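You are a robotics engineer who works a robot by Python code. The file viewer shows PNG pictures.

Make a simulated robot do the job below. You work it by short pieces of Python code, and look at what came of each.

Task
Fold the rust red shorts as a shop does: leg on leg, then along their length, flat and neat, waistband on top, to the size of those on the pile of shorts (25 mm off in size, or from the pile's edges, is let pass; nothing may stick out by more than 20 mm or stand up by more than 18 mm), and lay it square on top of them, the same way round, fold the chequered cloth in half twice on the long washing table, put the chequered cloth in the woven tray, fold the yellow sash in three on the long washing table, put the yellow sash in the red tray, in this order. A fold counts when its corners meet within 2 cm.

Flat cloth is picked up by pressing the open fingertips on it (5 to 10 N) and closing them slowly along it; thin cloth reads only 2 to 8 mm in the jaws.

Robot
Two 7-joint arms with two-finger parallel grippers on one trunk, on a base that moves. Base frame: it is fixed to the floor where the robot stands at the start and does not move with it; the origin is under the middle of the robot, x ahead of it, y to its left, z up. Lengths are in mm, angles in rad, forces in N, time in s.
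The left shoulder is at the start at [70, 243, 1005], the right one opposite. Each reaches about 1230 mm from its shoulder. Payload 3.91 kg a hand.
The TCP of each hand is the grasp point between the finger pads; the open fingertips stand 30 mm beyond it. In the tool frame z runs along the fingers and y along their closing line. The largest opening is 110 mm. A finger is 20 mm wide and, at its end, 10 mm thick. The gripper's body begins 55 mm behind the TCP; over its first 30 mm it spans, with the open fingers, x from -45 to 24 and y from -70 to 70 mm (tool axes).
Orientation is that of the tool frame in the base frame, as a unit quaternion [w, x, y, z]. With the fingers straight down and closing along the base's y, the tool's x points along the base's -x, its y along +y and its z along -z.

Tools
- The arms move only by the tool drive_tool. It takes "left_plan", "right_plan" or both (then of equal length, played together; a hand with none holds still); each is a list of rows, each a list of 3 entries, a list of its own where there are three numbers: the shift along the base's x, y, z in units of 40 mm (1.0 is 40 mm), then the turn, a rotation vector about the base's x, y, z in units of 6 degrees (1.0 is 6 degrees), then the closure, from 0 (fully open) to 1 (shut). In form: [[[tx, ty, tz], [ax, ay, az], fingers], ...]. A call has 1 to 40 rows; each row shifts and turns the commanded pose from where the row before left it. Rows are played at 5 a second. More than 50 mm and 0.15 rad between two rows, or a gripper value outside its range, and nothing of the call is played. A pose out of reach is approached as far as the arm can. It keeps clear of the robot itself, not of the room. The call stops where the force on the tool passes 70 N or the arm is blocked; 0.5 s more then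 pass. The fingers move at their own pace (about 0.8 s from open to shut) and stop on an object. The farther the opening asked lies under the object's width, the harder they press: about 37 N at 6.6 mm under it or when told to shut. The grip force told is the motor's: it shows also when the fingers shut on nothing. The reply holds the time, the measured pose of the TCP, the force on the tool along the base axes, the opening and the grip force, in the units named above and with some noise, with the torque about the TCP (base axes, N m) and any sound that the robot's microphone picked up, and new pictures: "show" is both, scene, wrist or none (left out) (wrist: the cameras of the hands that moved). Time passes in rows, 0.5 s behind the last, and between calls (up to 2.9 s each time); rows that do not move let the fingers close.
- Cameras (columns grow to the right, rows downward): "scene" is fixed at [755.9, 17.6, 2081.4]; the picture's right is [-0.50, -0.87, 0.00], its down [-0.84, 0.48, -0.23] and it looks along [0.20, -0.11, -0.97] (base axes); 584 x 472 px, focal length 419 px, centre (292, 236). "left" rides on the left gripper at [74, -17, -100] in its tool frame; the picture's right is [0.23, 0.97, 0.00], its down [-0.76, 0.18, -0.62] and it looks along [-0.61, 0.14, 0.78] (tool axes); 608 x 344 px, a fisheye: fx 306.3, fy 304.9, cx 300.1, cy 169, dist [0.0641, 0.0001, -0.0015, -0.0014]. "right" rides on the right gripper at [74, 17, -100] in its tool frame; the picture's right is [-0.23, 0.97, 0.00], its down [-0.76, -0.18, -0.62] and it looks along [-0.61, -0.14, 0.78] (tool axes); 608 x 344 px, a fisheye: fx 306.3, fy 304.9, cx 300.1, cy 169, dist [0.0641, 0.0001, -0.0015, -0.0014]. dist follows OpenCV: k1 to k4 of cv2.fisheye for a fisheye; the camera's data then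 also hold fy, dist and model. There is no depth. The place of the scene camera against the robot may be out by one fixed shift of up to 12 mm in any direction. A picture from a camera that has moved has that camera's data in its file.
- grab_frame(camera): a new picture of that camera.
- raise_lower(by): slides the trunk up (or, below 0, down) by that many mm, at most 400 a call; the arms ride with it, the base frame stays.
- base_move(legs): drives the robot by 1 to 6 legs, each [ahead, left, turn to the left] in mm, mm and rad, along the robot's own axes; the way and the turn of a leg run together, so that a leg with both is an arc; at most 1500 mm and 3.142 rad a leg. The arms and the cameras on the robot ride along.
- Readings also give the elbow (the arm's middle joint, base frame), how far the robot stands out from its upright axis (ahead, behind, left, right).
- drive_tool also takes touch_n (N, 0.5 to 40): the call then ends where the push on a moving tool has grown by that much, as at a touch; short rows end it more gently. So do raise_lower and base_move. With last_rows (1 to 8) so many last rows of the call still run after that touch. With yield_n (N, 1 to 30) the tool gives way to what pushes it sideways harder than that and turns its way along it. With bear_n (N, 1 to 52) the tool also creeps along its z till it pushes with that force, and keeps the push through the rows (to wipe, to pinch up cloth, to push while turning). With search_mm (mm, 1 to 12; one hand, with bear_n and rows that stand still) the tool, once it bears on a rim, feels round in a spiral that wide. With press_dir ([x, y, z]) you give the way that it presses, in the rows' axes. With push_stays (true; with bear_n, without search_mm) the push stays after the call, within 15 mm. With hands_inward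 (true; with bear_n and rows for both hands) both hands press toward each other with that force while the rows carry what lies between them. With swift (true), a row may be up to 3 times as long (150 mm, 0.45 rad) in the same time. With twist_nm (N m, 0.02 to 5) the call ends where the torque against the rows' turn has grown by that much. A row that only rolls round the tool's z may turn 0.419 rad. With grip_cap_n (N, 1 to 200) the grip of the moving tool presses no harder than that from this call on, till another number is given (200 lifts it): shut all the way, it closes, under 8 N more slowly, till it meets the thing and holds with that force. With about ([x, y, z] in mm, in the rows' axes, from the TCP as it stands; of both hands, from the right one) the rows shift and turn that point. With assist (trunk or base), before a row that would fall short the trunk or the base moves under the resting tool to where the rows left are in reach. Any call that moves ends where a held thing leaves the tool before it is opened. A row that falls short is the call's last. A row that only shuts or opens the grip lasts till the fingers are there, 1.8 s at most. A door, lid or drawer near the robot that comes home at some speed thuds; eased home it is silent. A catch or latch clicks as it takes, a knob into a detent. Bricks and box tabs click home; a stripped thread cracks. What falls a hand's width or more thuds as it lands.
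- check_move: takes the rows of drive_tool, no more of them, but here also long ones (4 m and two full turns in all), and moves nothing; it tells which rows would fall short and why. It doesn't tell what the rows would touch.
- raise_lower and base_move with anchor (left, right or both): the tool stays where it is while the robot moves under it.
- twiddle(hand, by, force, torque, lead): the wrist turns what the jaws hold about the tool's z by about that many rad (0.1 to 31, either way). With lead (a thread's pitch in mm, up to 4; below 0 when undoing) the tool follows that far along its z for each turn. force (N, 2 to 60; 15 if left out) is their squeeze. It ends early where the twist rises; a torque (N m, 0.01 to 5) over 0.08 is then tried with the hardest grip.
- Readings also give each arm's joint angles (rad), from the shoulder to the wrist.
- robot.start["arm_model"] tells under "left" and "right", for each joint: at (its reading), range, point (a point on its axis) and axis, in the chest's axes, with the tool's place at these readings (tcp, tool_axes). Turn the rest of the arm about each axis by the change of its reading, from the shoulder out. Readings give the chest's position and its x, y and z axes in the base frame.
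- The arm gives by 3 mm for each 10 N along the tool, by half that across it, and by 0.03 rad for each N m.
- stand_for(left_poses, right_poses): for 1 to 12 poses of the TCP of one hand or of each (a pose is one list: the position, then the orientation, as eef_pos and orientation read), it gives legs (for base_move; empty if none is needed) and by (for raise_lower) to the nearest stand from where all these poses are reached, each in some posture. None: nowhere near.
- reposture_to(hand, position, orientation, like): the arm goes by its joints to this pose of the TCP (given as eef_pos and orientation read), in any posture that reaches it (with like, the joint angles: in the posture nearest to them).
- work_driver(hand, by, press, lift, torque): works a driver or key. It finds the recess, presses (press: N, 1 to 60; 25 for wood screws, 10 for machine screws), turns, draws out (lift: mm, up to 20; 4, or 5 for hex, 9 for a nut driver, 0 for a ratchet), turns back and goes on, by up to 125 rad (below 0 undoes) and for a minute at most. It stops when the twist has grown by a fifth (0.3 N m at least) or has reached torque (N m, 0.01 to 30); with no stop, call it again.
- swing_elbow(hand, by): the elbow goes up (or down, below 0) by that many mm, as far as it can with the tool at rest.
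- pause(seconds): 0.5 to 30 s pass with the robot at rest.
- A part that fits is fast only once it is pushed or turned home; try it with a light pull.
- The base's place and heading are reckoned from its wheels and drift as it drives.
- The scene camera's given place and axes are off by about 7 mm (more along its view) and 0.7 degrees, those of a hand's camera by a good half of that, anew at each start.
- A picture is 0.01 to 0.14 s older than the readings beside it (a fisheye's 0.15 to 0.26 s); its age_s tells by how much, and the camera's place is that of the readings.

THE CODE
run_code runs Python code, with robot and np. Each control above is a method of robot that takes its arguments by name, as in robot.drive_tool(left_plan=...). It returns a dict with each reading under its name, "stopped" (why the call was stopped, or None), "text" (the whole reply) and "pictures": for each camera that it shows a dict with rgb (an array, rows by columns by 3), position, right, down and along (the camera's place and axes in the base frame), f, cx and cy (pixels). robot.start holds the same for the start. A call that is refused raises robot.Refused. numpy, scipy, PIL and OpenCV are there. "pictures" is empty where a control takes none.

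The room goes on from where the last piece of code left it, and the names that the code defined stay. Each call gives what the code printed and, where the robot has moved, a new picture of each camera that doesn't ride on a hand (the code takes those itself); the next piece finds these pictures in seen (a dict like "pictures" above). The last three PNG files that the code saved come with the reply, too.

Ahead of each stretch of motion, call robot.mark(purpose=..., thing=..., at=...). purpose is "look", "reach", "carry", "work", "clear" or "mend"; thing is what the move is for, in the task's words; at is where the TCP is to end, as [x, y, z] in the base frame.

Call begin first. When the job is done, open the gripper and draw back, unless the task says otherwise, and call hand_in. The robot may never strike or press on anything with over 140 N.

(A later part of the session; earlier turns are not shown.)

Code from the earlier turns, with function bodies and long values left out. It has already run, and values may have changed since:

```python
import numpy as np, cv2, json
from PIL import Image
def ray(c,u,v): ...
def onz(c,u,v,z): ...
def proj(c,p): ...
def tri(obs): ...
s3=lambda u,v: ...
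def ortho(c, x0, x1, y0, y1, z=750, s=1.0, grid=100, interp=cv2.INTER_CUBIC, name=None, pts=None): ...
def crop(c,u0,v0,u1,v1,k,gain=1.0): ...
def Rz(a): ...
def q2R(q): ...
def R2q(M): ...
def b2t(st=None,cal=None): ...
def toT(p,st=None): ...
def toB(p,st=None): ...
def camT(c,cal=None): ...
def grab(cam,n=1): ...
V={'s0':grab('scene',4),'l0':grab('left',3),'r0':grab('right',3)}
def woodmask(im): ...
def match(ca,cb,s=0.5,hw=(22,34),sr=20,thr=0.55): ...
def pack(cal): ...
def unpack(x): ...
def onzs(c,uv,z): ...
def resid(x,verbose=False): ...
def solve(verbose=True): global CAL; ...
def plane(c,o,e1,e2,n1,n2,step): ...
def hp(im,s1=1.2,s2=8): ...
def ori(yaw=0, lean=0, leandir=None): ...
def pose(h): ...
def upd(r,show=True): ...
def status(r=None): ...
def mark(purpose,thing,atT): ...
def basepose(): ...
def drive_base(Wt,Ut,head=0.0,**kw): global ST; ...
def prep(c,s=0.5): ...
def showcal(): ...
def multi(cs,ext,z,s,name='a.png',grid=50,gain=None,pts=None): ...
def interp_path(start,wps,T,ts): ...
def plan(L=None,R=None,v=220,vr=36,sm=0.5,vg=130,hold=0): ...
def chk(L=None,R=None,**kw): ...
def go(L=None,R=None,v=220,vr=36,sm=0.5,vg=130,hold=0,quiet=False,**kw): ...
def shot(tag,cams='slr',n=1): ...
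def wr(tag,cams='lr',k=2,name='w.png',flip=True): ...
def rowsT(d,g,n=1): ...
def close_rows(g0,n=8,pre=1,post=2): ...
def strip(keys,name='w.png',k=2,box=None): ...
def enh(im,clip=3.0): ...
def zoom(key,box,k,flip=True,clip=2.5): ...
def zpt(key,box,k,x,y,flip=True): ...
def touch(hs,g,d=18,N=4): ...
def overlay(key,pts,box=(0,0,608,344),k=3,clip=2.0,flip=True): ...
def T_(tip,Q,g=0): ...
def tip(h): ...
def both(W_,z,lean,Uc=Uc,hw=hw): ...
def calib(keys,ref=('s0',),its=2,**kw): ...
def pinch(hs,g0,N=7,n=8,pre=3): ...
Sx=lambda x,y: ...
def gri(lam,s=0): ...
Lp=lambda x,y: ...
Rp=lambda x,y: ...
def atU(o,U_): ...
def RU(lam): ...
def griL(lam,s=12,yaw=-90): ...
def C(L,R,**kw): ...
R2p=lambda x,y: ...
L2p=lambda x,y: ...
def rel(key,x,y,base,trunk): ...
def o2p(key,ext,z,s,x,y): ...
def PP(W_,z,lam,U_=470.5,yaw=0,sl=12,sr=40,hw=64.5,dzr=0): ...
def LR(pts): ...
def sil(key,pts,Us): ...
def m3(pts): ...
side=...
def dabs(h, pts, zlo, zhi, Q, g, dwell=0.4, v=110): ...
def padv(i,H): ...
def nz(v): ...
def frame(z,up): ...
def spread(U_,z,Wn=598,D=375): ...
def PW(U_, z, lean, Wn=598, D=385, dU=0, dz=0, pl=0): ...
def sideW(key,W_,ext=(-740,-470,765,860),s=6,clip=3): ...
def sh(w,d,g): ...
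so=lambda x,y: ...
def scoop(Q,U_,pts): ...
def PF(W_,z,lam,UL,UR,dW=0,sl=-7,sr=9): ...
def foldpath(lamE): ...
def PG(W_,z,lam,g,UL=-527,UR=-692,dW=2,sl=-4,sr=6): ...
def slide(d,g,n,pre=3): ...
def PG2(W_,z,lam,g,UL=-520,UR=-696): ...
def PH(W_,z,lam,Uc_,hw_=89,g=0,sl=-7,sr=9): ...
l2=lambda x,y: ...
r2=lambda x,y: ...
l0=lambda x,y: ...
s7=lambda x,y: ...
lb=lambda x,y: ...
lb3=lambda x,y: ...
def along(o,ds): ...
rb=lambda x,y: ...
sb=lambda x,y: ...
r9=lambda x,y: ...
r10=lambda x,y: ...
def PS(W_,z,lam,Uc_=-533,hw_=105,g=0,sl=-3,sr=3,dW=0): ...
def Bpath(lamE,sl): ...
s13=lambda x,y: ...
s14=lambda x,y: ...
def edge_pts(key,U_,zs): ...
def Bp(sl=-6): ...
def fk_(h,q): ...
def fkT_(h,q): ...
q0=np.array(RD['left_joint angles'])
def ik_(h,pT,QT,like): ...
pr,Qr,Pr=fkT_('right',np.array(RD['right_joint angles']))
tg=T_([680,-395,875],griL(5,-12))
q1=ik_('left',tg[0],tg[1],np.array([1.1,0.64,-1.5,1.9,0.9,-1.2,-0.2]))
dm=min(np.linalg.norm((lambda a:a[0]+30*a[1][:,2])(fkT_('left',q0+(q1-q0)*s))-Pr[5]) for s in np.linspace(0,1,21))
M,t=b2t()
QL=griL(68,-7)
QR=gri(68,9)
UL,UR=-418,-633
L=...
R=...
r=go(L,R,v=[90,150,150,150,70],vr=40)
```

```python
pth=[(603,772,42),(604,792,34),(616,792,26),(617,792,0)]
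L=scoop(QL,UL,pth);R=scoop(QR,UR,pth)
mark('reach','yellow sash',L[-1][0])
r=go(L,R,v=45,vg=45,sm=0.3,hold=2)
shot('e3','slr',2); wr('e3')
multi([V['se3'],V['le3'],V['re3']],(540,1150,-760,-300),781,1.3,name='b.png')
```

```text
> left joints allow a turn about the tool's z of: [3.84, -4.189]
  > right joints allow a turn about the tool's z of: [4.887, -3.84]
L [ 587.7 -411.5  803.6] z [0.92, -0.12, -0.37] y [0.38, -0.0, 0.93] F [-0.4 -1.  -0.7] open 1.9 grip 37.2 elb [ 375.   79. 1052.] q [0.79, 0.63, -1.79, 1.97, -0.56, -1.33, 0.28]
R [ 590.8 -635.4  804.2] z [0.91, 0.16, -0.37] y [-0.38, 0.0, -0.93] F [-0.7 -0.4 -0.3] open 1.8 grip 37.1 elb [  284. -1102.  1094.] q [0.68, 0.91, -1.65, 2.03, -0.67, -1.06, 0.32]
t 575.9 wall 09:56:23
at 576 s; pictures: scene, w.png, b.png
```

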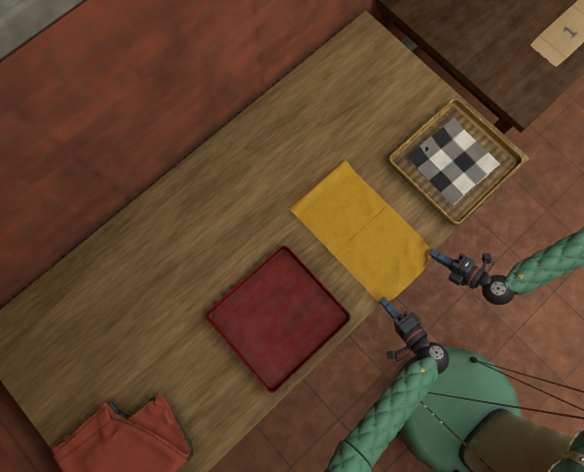

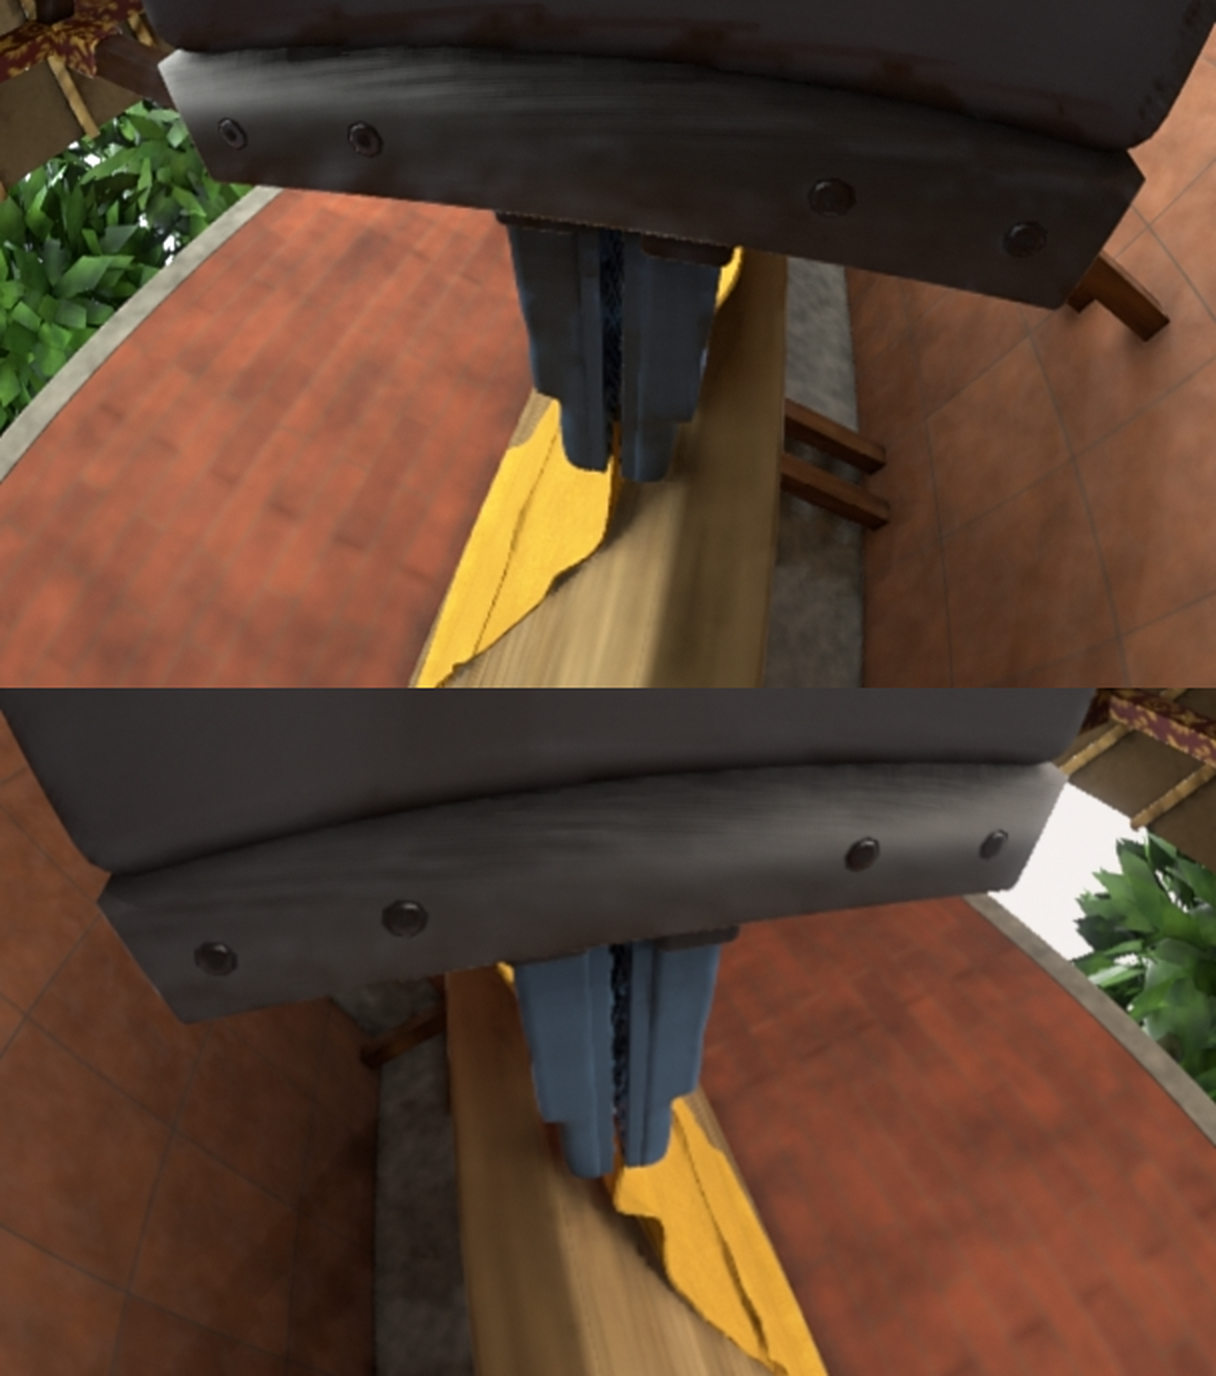

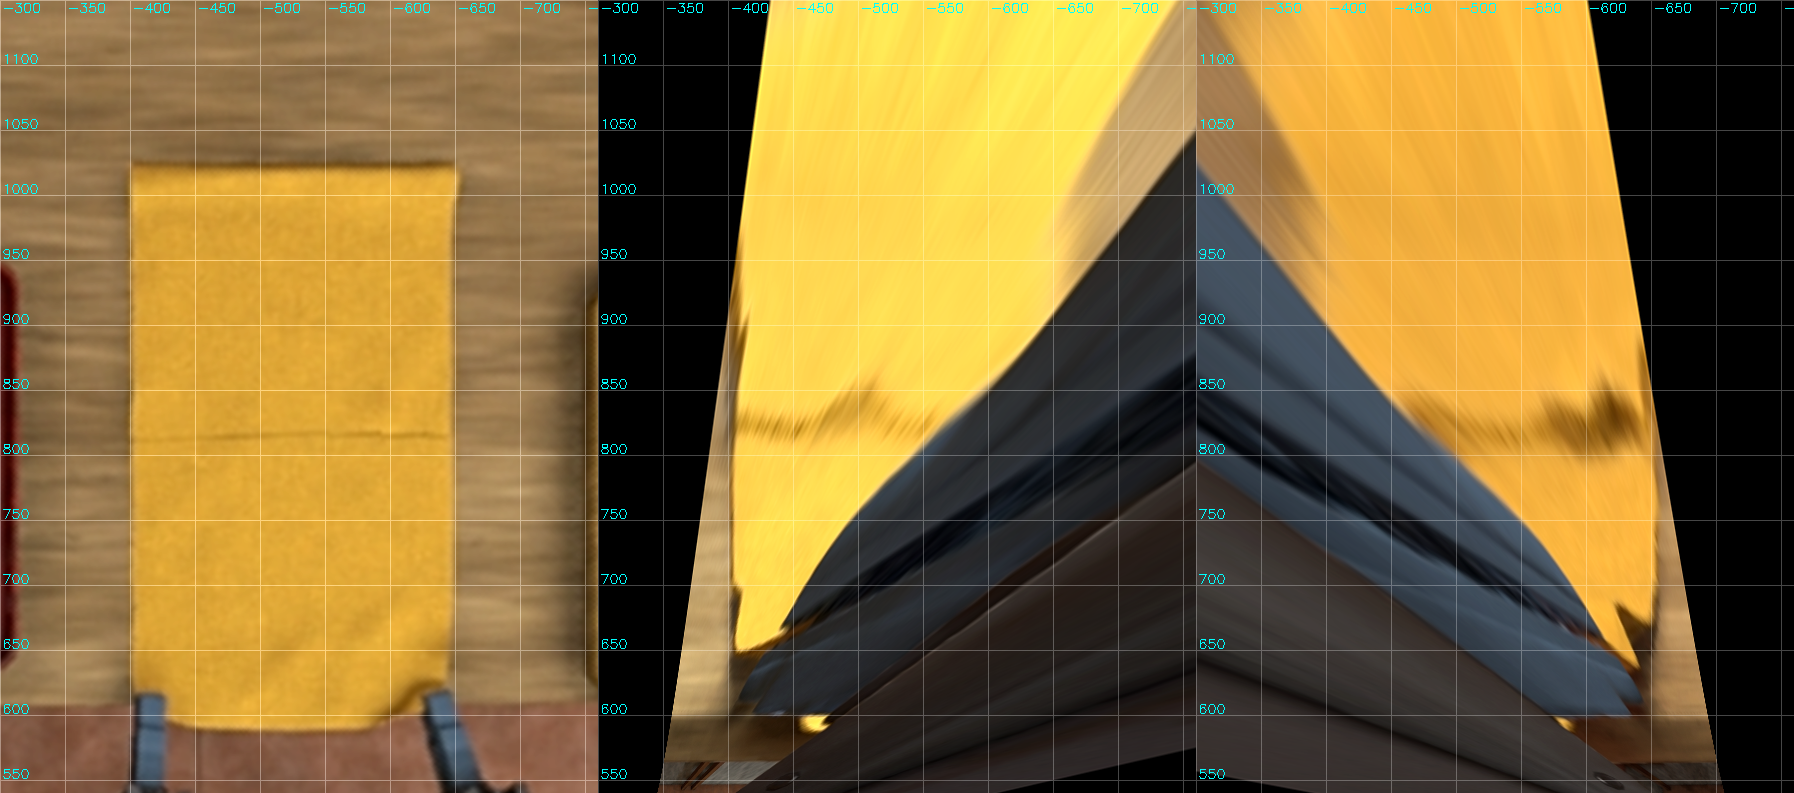

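```python
shot('e3','slr',6)
ims=[]
for c in 'lr':
    im=V[c+'e3']['rgb'][::-1,::-1]
    ims.append(cv2.resize(enh(im[170:320,230:380].copy(),2),None,fx=6,fy=6,interpolation=cv2.INTER_CUBIC))
Image.fromarray(np.hstack(ims)).save('z.png')
multi([V['se3']],(560,720,-700,-350),788,4,name='b.png',grid=20)
print(tip('left'),tip('right'))
```

```text
[ 615.3 -415.3  792.4] [ 618.2 -630.6  793. ]
at 576 s; pictures: z.png, b.png
```

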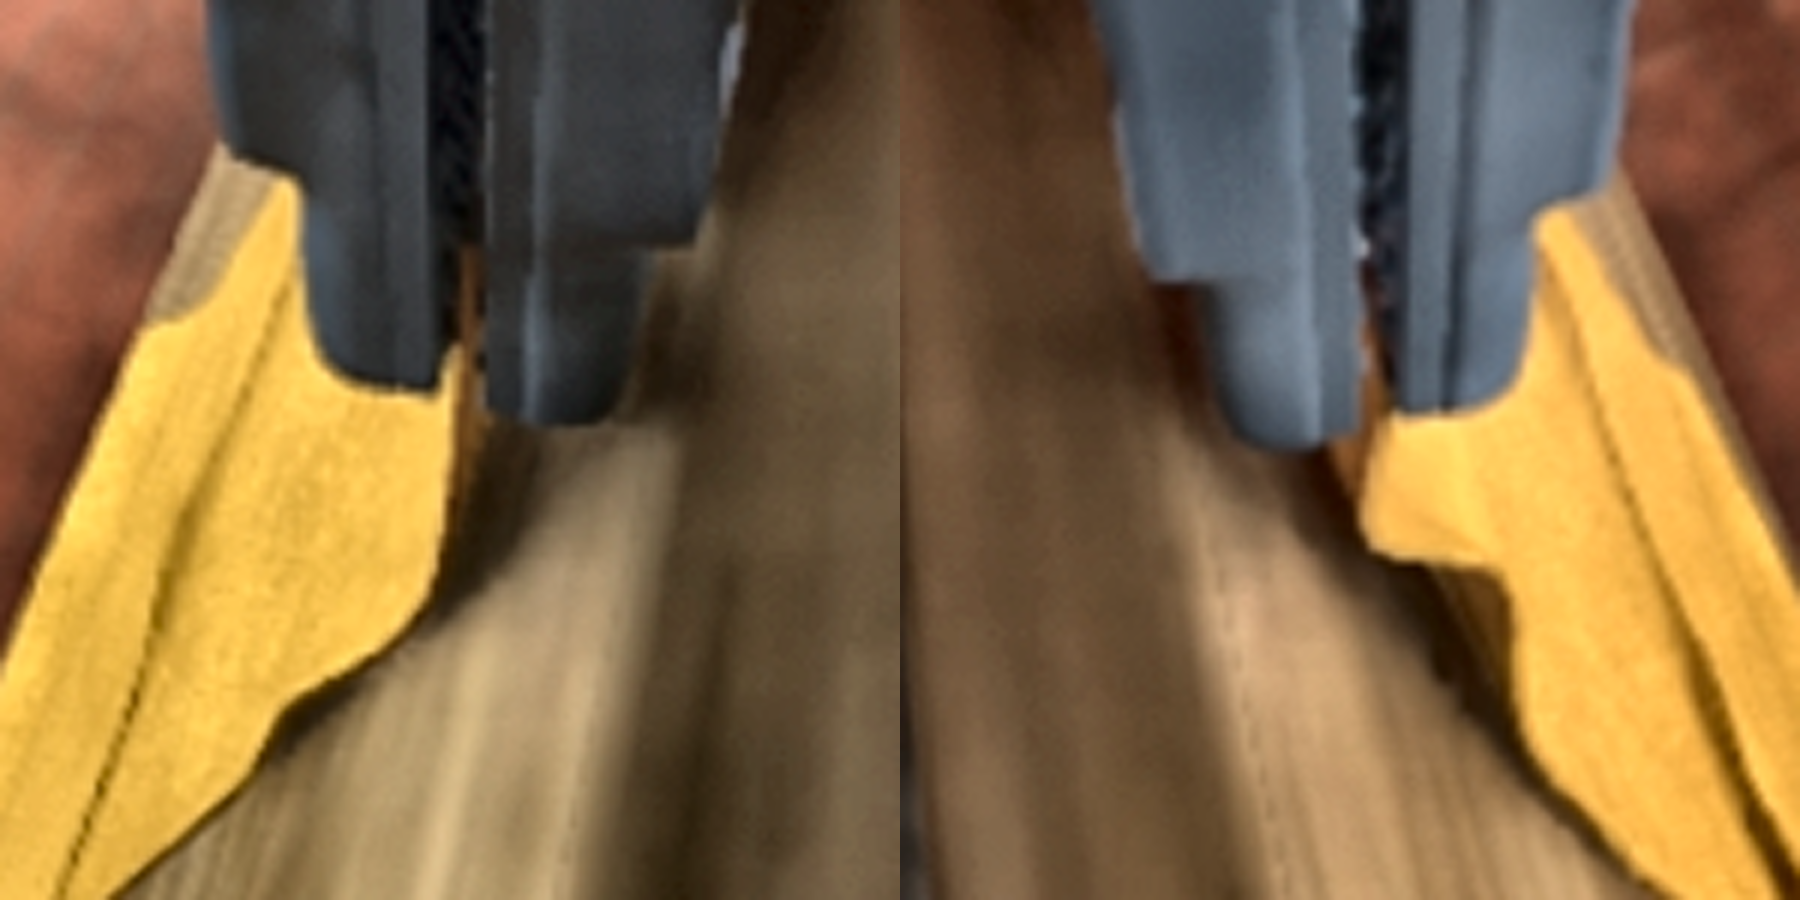

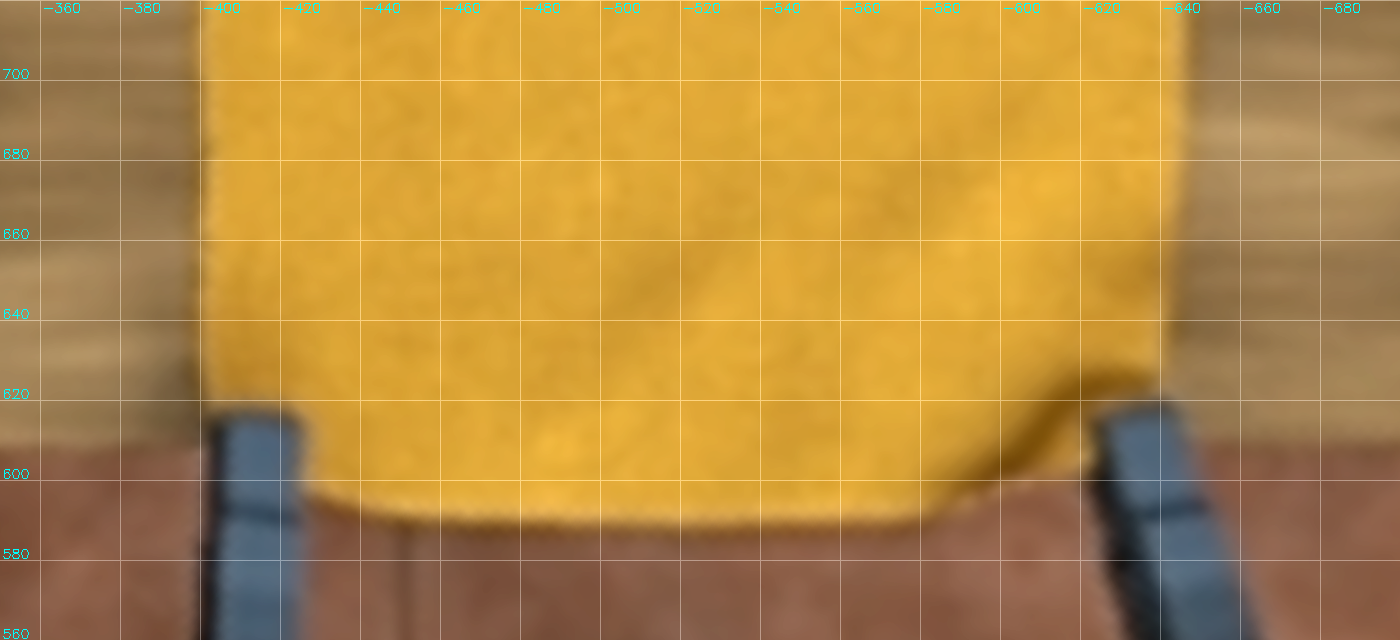

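```python
def P2(W_,z,lam,g=0,sl=-5,sr=6,dW=-4,UL_=-415.5,UR_=-636.5): return T_([W_,UL_,z],griL(lam,sl),g),T_([W_+dW,UR_,z],gri(lam,sr),g)
pull=[P2(590,812,62,sl=-7,sr=9,dW=-3),P2(520,860,46),P2(465,895,33),P2(440,905,27)]
fold=[P2(505,950,14),P2(586,962,0),P2(678,943,-15),P2(717,896,-25),P2(751,850,-35),P2(773,815,-41),P2(781,803,-42)]
print(C(*LR(pull))); print(C(*LR(pull+fold)))
print(r['text'])
```

```text
every row is in reach 
True
    every row is in reach 
True
clock: 575.9
left_eef_pos: [662.7, -269.8, 803.6]
left_orientation: [0.386, 0.542, 0.627, 0.406]
left_wrist_force: [-0.2, -1.1, -0.7]
left_mean force: [0.31, 0.09, -0.28]
left_wrist_torque: [0.02, 0.01, 0.0]
left_opening: 1.9
left_finger_force: 37.2
left_joint angles: [0.789, 0.632, -1.787, 1.97, -0.562, -1.33, 0.279]
left_elbow: [343.5, 159.2, 1052.3]
right_eef_pos: [717.1, -487.0, 804.2]
right_orientation: [-0.478, 0.676, -0.479, 0.291]
right_wrist_force: [-0.6, -0.6, -0.3]
right_mean force: [0.37, -0.02, 0.25]
right_wrist_torque: [-0.03, -0.01, 0.0]
right_opening: 1.8
right_finger_force: 37.1
right_joint angles: [0.681, 0.906, -1.653, 2.026, -0.668, -1.065, 0.321]
right_elbow: [525.4, -1011.6, 1094.1]
left joints allow a turn about the tool's z of: [3.84, -4.189]
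right joints allow a turn about the tool's z of: [4.887, -3.84]
trunk travel left (down, up): [-826.0, 114.0]
robot x, y, heading: [83.6, -448.1, 0.23]
stands out: [636.0, 270.0, 617.0, 729.0]
chest position: [97.9, -445.8, 1378.7]
chest axes: [[0.9737, 0.2277, -0.007], [-0.2277, 0.9737, 0.001], [0.0071, 0.0006, 1.0]]
at 576 s; pictures: scene
```

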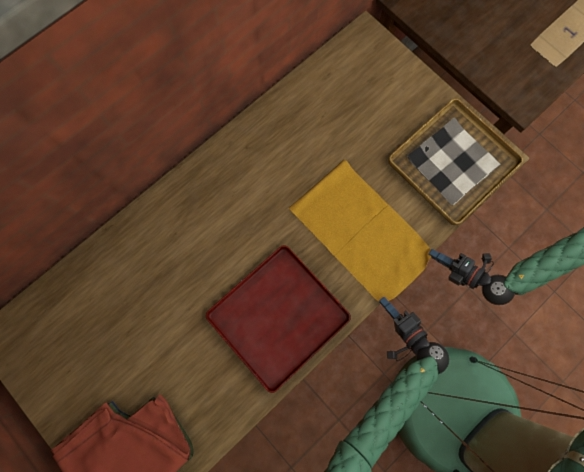

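```python
pull=[P2(590,812,62,sl=-7,sr=9,dW=-1),P2(520,860,46,dW=0),P2(470,892,35,dW=0),P2(448,903,29,dW=0)]
mark('work','yellow sash',pull[-1][0][0])
r=go(*LR(pull),v=110,sm=0.6)
shot('e4','slr',3); wr('e4')
multi([V['se4'],V['le4'],V['re4']],(420,920,-720,-340),783,1.6,name='b.png',grid=20)
```

```text
> left joints allow a turn about the tool's z of: [4.014, -4.189]
  > right joints allow a turn about the tool's z of: [4.538, -3.491]
L [ 434.5 -415.7  928.8] z [0.48, -0.09, -0.87] y [0.87, 0.0, 0.49] F [-0.2 -0.1 -0.1] open 1.9 grip 36.6 elb [ 388.  101. 1081.] q [0.83, 0.68, -1.63, 2.42, 0.28, -1.62, 0.1]
R [ 433.8 -639.5  926.8] z [0.48, 0.1, -0.87] y [-0.88, -0.0, -0.48] F [ 0.2 -0.4  0. ] open 1.8 grip 36.9 elb [  280. -1150.  1184.] q [0.86, 1.05, -1.66, 2.5, 0.27, -1.34, 0.0]
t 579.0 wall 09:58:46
at 580 s; pictures: scene, w.png, b.png
```

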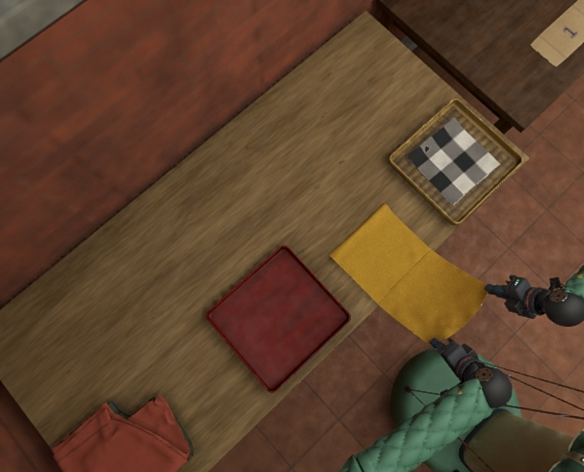

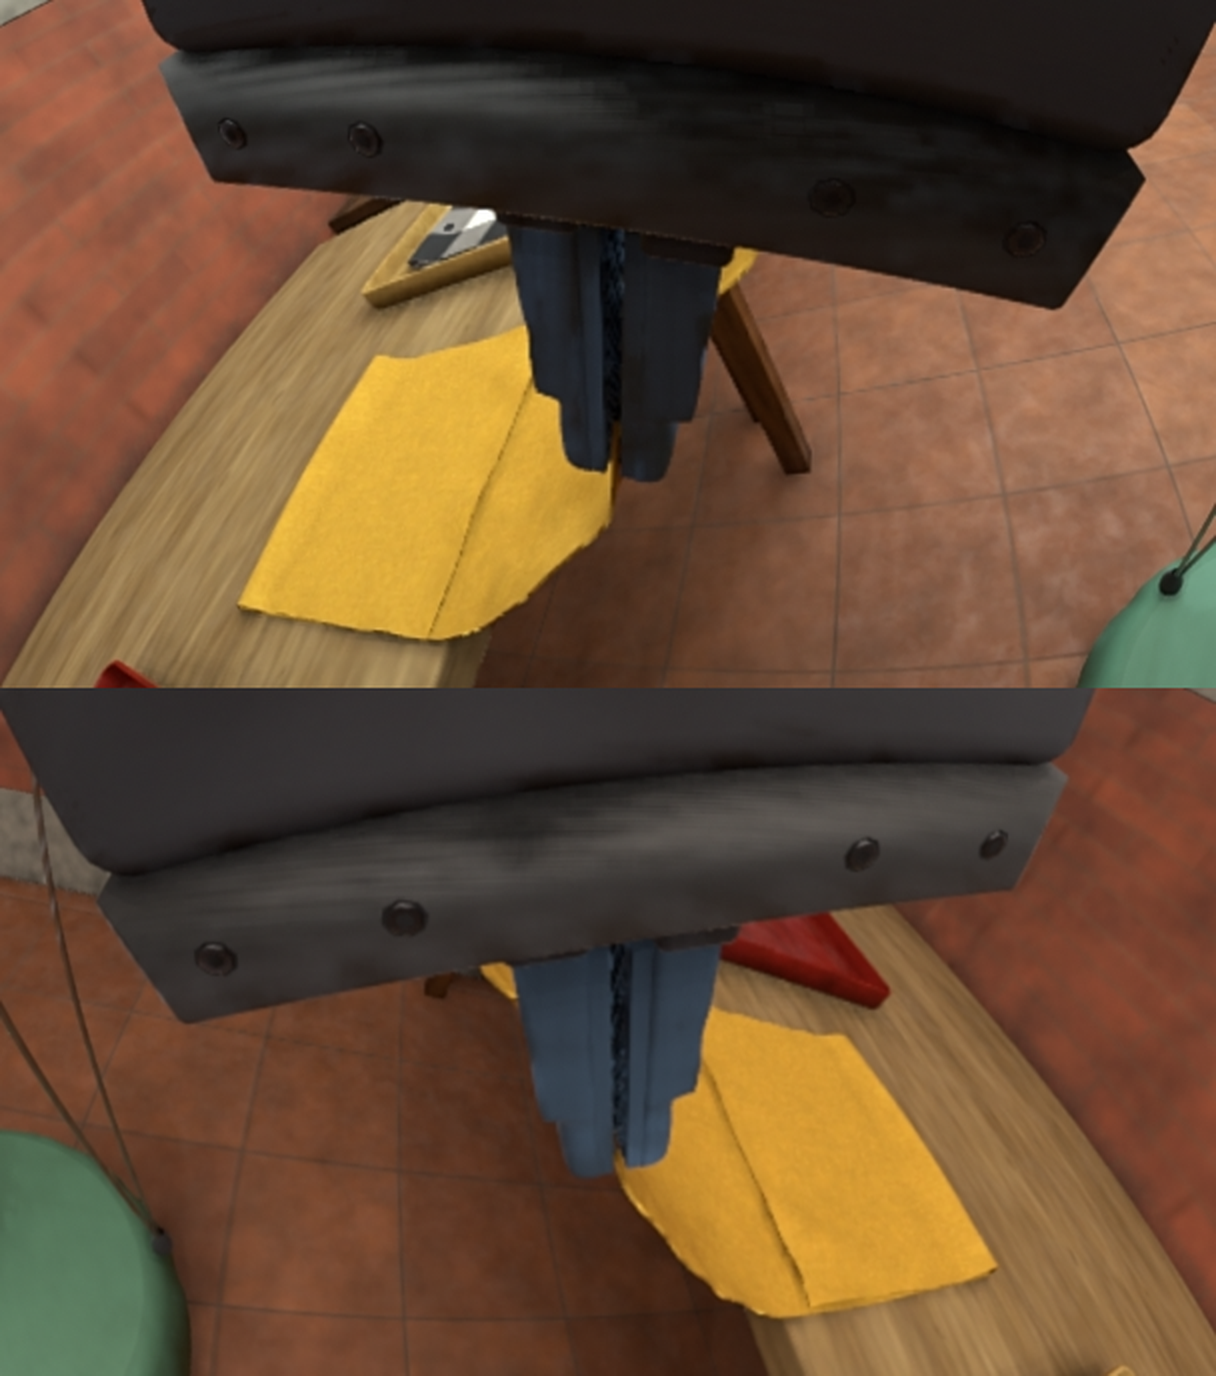

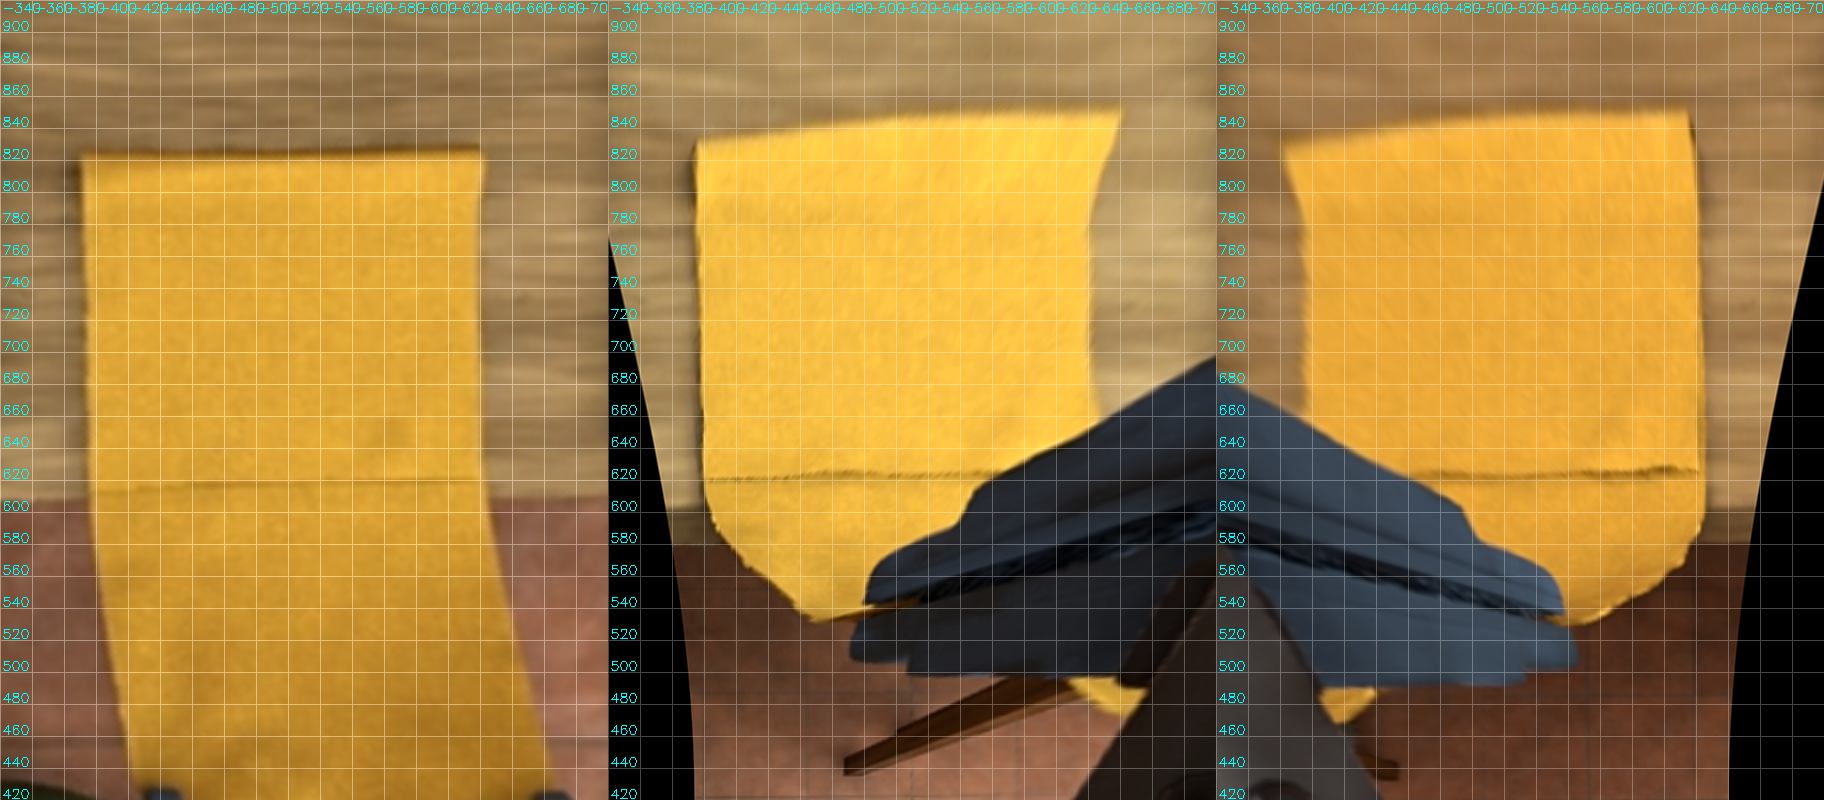

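```python
p2=[P2(424,912,14,dW=-5)]
print(C(*LR(p2)))
mark('work','yellow sash',p2[-1][0][0])
r=go(*LR(p2),v=60,vr=25,sm=0.4)
shot('e5','slr',3); wr('e5')
multi([V['se5'],V['le5'],V['re5']],(420,920,-720,-340),783,1.6,name='b.png',grid=20)
```

```text
every row is in reach 
True
  > left joints allow a turn about the tool's z of: [3.84, -4.189]
  > right joints allow a turn about the tool's z of: [4.538, -3.491]
L [ 417.1 -412.9  941.8] z [0.24, -0.08, -0.97] y [0.97, 0.0, 0.24] F [-0.5  0.2 -0.3] open 1.9 grip 37.3 elb [ 394.  101. 1095.] q [0.86, 0.68, -1.55, 2.42, 0.63, -1.63, 0.09]
R [ 408.5 -640.5  940.4] z [0.24, 0.1, -0.97] y [-0.97, -0.0, -0.24] F [ 0.5 -0.3 -0.6] open 1.8 grip 36.8 elb [  291. -1150.  1197.] q [0.92, 1.06, -1.62, 2.51, 0.63, -1.36, -0.05]
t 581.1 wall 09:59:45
at 581 s; pictures: scene, w.png, b.png
```

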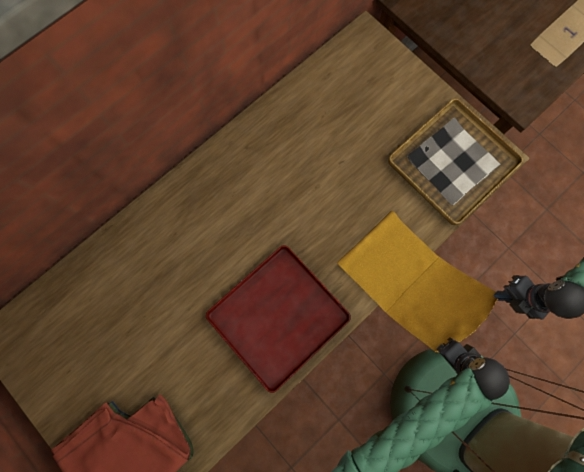

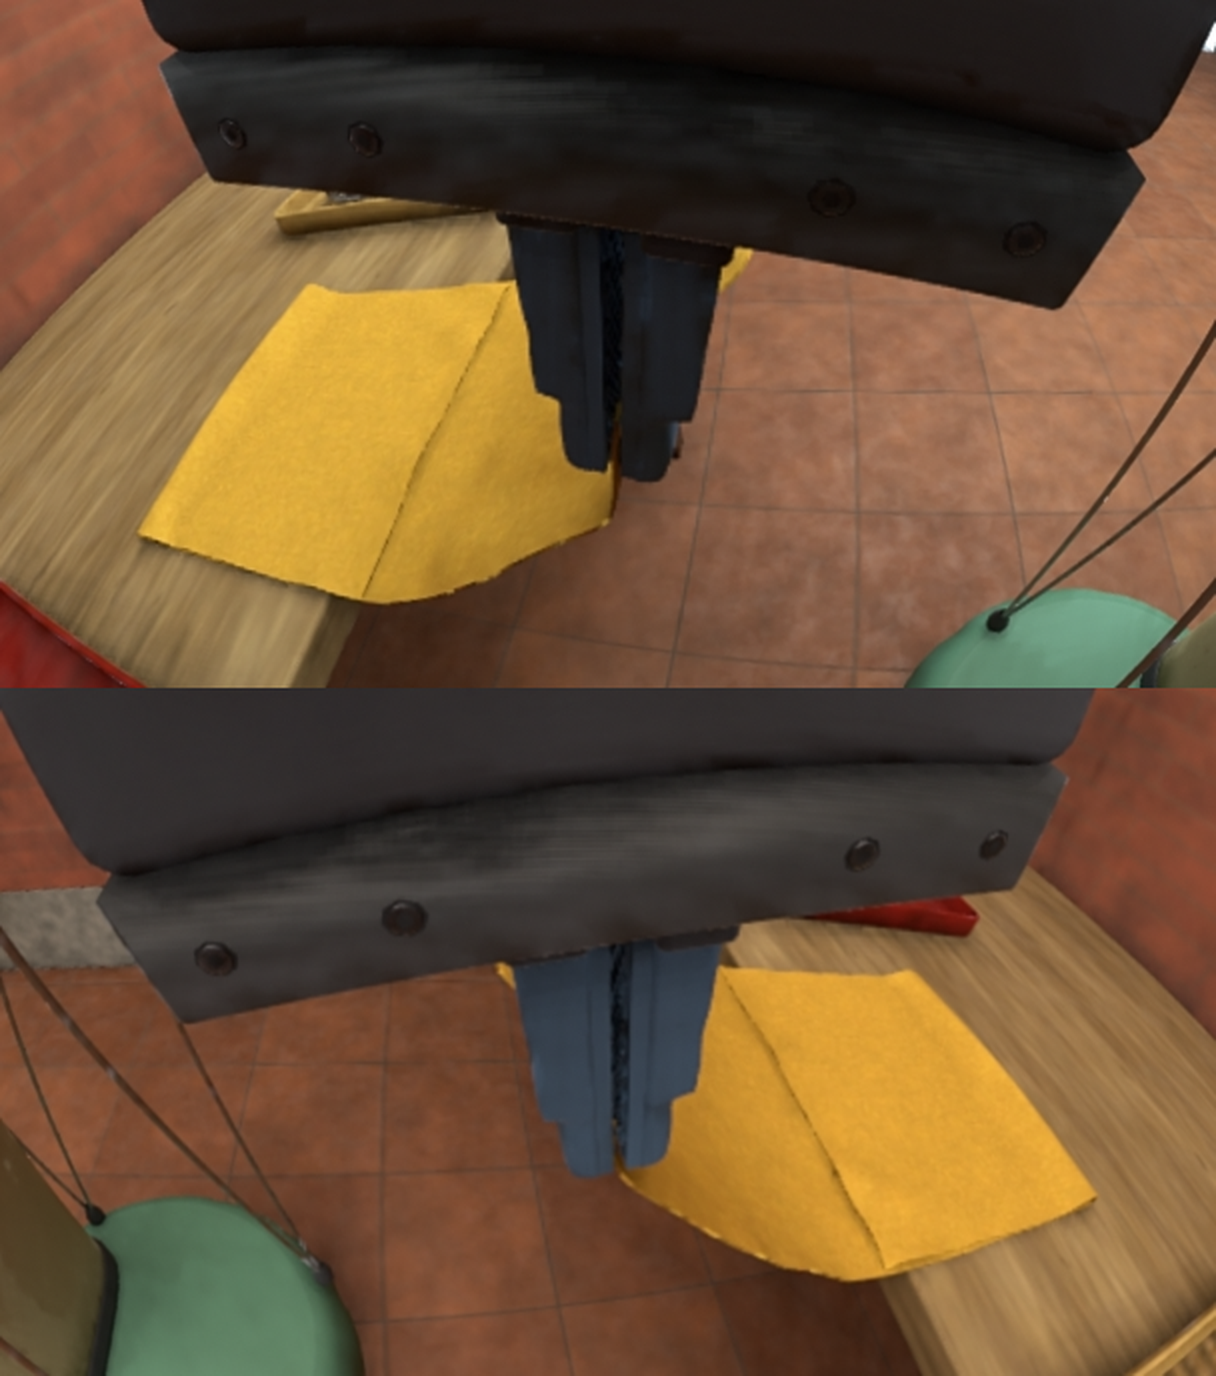

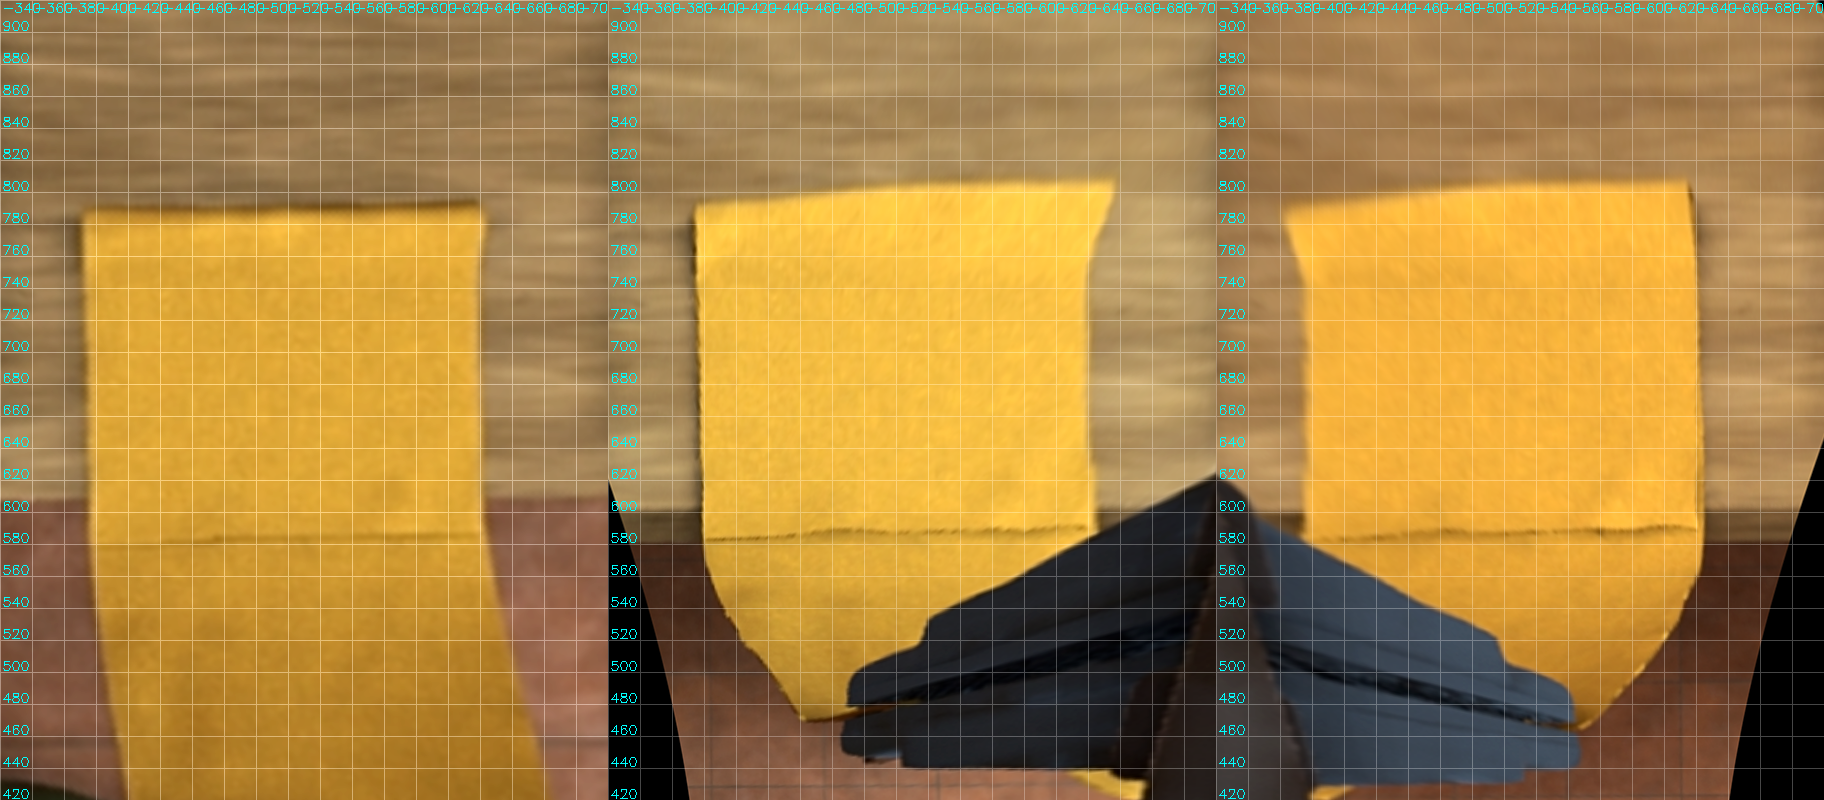

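```python
def P3(W_,z,lam,f,g=0,dW=None): return P2(W_,z,lam,g,dW=(-5+13*f if dW is None else dW),UL_=-415.5+7*f,UR_=-636.5+7*f)
fold=[P3(495,955,8,.2),P3(576,968,-2,.45),P3(664,944,-15,.75),P3(703,897,-25,.9),P3(735,853,-35,1),P3(752,822,-41,1)]
print(C(*LR(fold)))
mark('work','yellow sash',fold[-1][0][0])
r=go(*LR(fold),v=[150,150,150,130,110,80],sm=0.5)
shot('e6','slr',3); wr('e6')
multi([V['se6'],V['le6'],V['re6']],(520,920,-720,-340),786,1.6,name='b.png',grid=20)
```

```text
every row is in reach 
True
  > left joints allow a turn about the tool's z of: [2.094, -3.84]
  > right joints allow a turn about the tool's z of: [4.014, -2.094]
L [ 771.8 -405.5  844. ] z [-0.65, -0.09, -0.75] y [0.76, -0.0, -0.65] F [ 0.3  0.7 -0.4] open 1.9 grip 36.5 elb [ 511.  -75. 1111.] q [1.02, 0.32, -1.34, 1.09, 1.63, -1.82, -0.77]
R [ 781.5 -635.4  845.9] z [-0.64, 0.11, -0.76] y [-0.76, -0.0, 0.65] F [-0.6 -0.5 -0.5] open 1.8 grip 37.2 elb [ 500. -918. 1165.] q [1.11, 0.49, -1.51, 1.13, 1.78, -1.75, -0.9]
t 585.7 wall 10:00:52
at 586 s; pictures: scene, w.png, b.png
```

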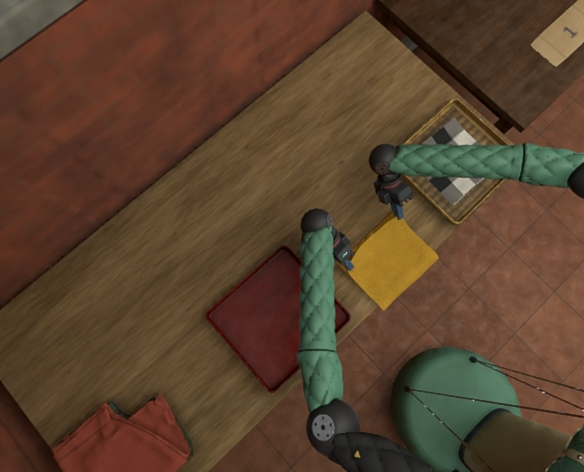

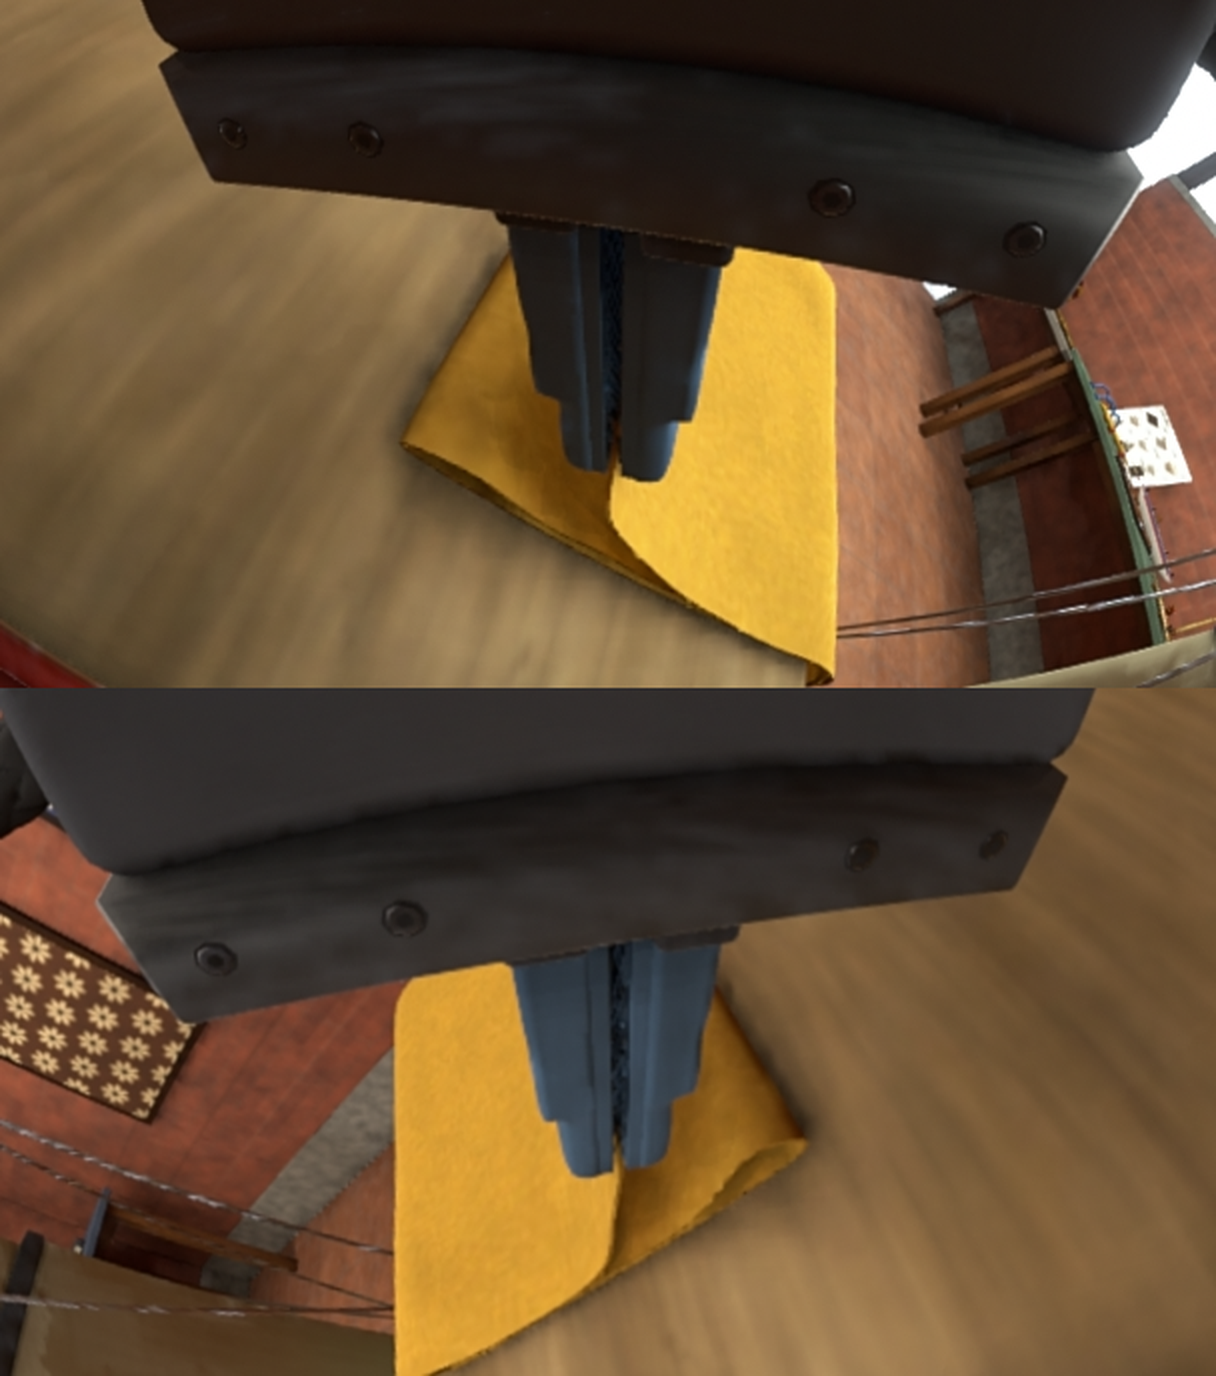

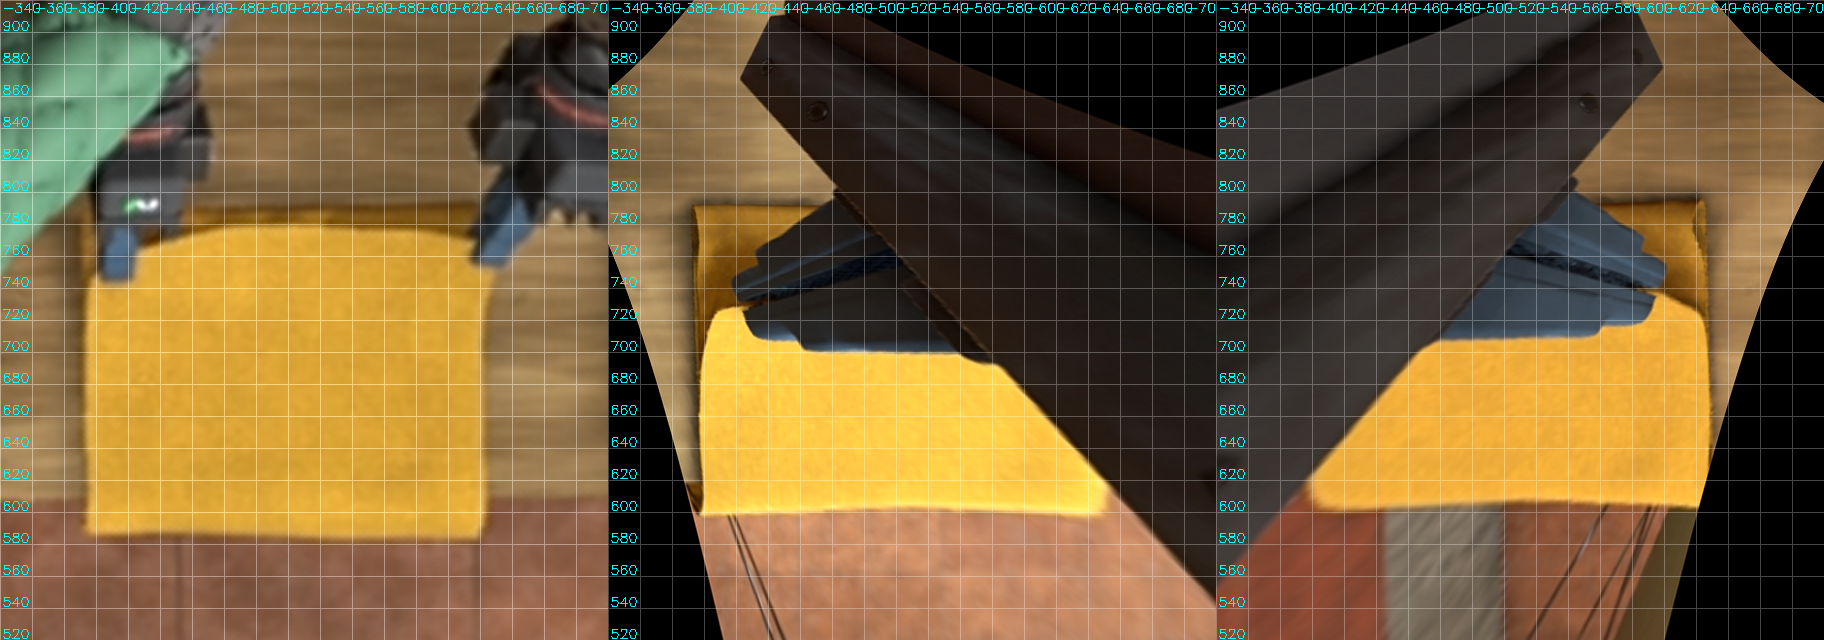

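```python
def P4(WL,WR,z,lam,g=0,UL_=-408.5,UR_=-631): return T_([WL,UL_,z],griL(lam,-5),g),T_([WR,UR_,z+2],gri(lam,6),g)
fin=[P4(763,771,811,-43),P4(768,776,803,-44)]
print(C(*LR(fin)))
mark('work','yellow sash',fin[-1][0][0])
r=go(*LR(fin),v=45,sm=0.4)
shot('e7','slr',3); wr('e7')
multi([V['se7'],V['le7'],V['re7']],(520,920,-720,-340),790,1.6,name='b.png',grid=20)
Image.fromarray(np.vstack([side('le7',-396,ext=(560,840,740,840),s=5),side('re7',-644,ext=(560,840,740,840),s=5)])).save('z.png')
print(tip('left'),tip('right'))
```

```text
every row is in reach 
True
  > left joints allow a turn about the tool's z of: [2.094, -3.84]
  > right joints allow a turn about the tool's z of: [4.014, -1.92]
L [ 789.  -405.3  825.2] z [-0.69, -0.08, -0.72] y [0.72, -0.0, -0.69] F [ 1.1 -1.2 -0.7] open 1.9 grip 37.2 elb [ 518. -110. 1112.] q [1.02, 0.26, -1.34, 0.94, 1.64, -1.86, -0.84]
R [ 796.5 -631.4  827.6] z [-0.69, 0.1, -0.72] y [-0.72, 0.01, 0.7] F [-1.   1.  -0.3] open 1.8 grip 37.4 elb [ 516. -882. 1152.] q [1.1, 0.42, -1.51, 0.98, 1.78, -1.81, -0.96]
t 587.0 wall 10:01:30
[ 768.3 -407.8  803.7] [ 775.8 -628.5  806.1]
at 587 s; pictures: scene, w.png, b.png, z.png
```

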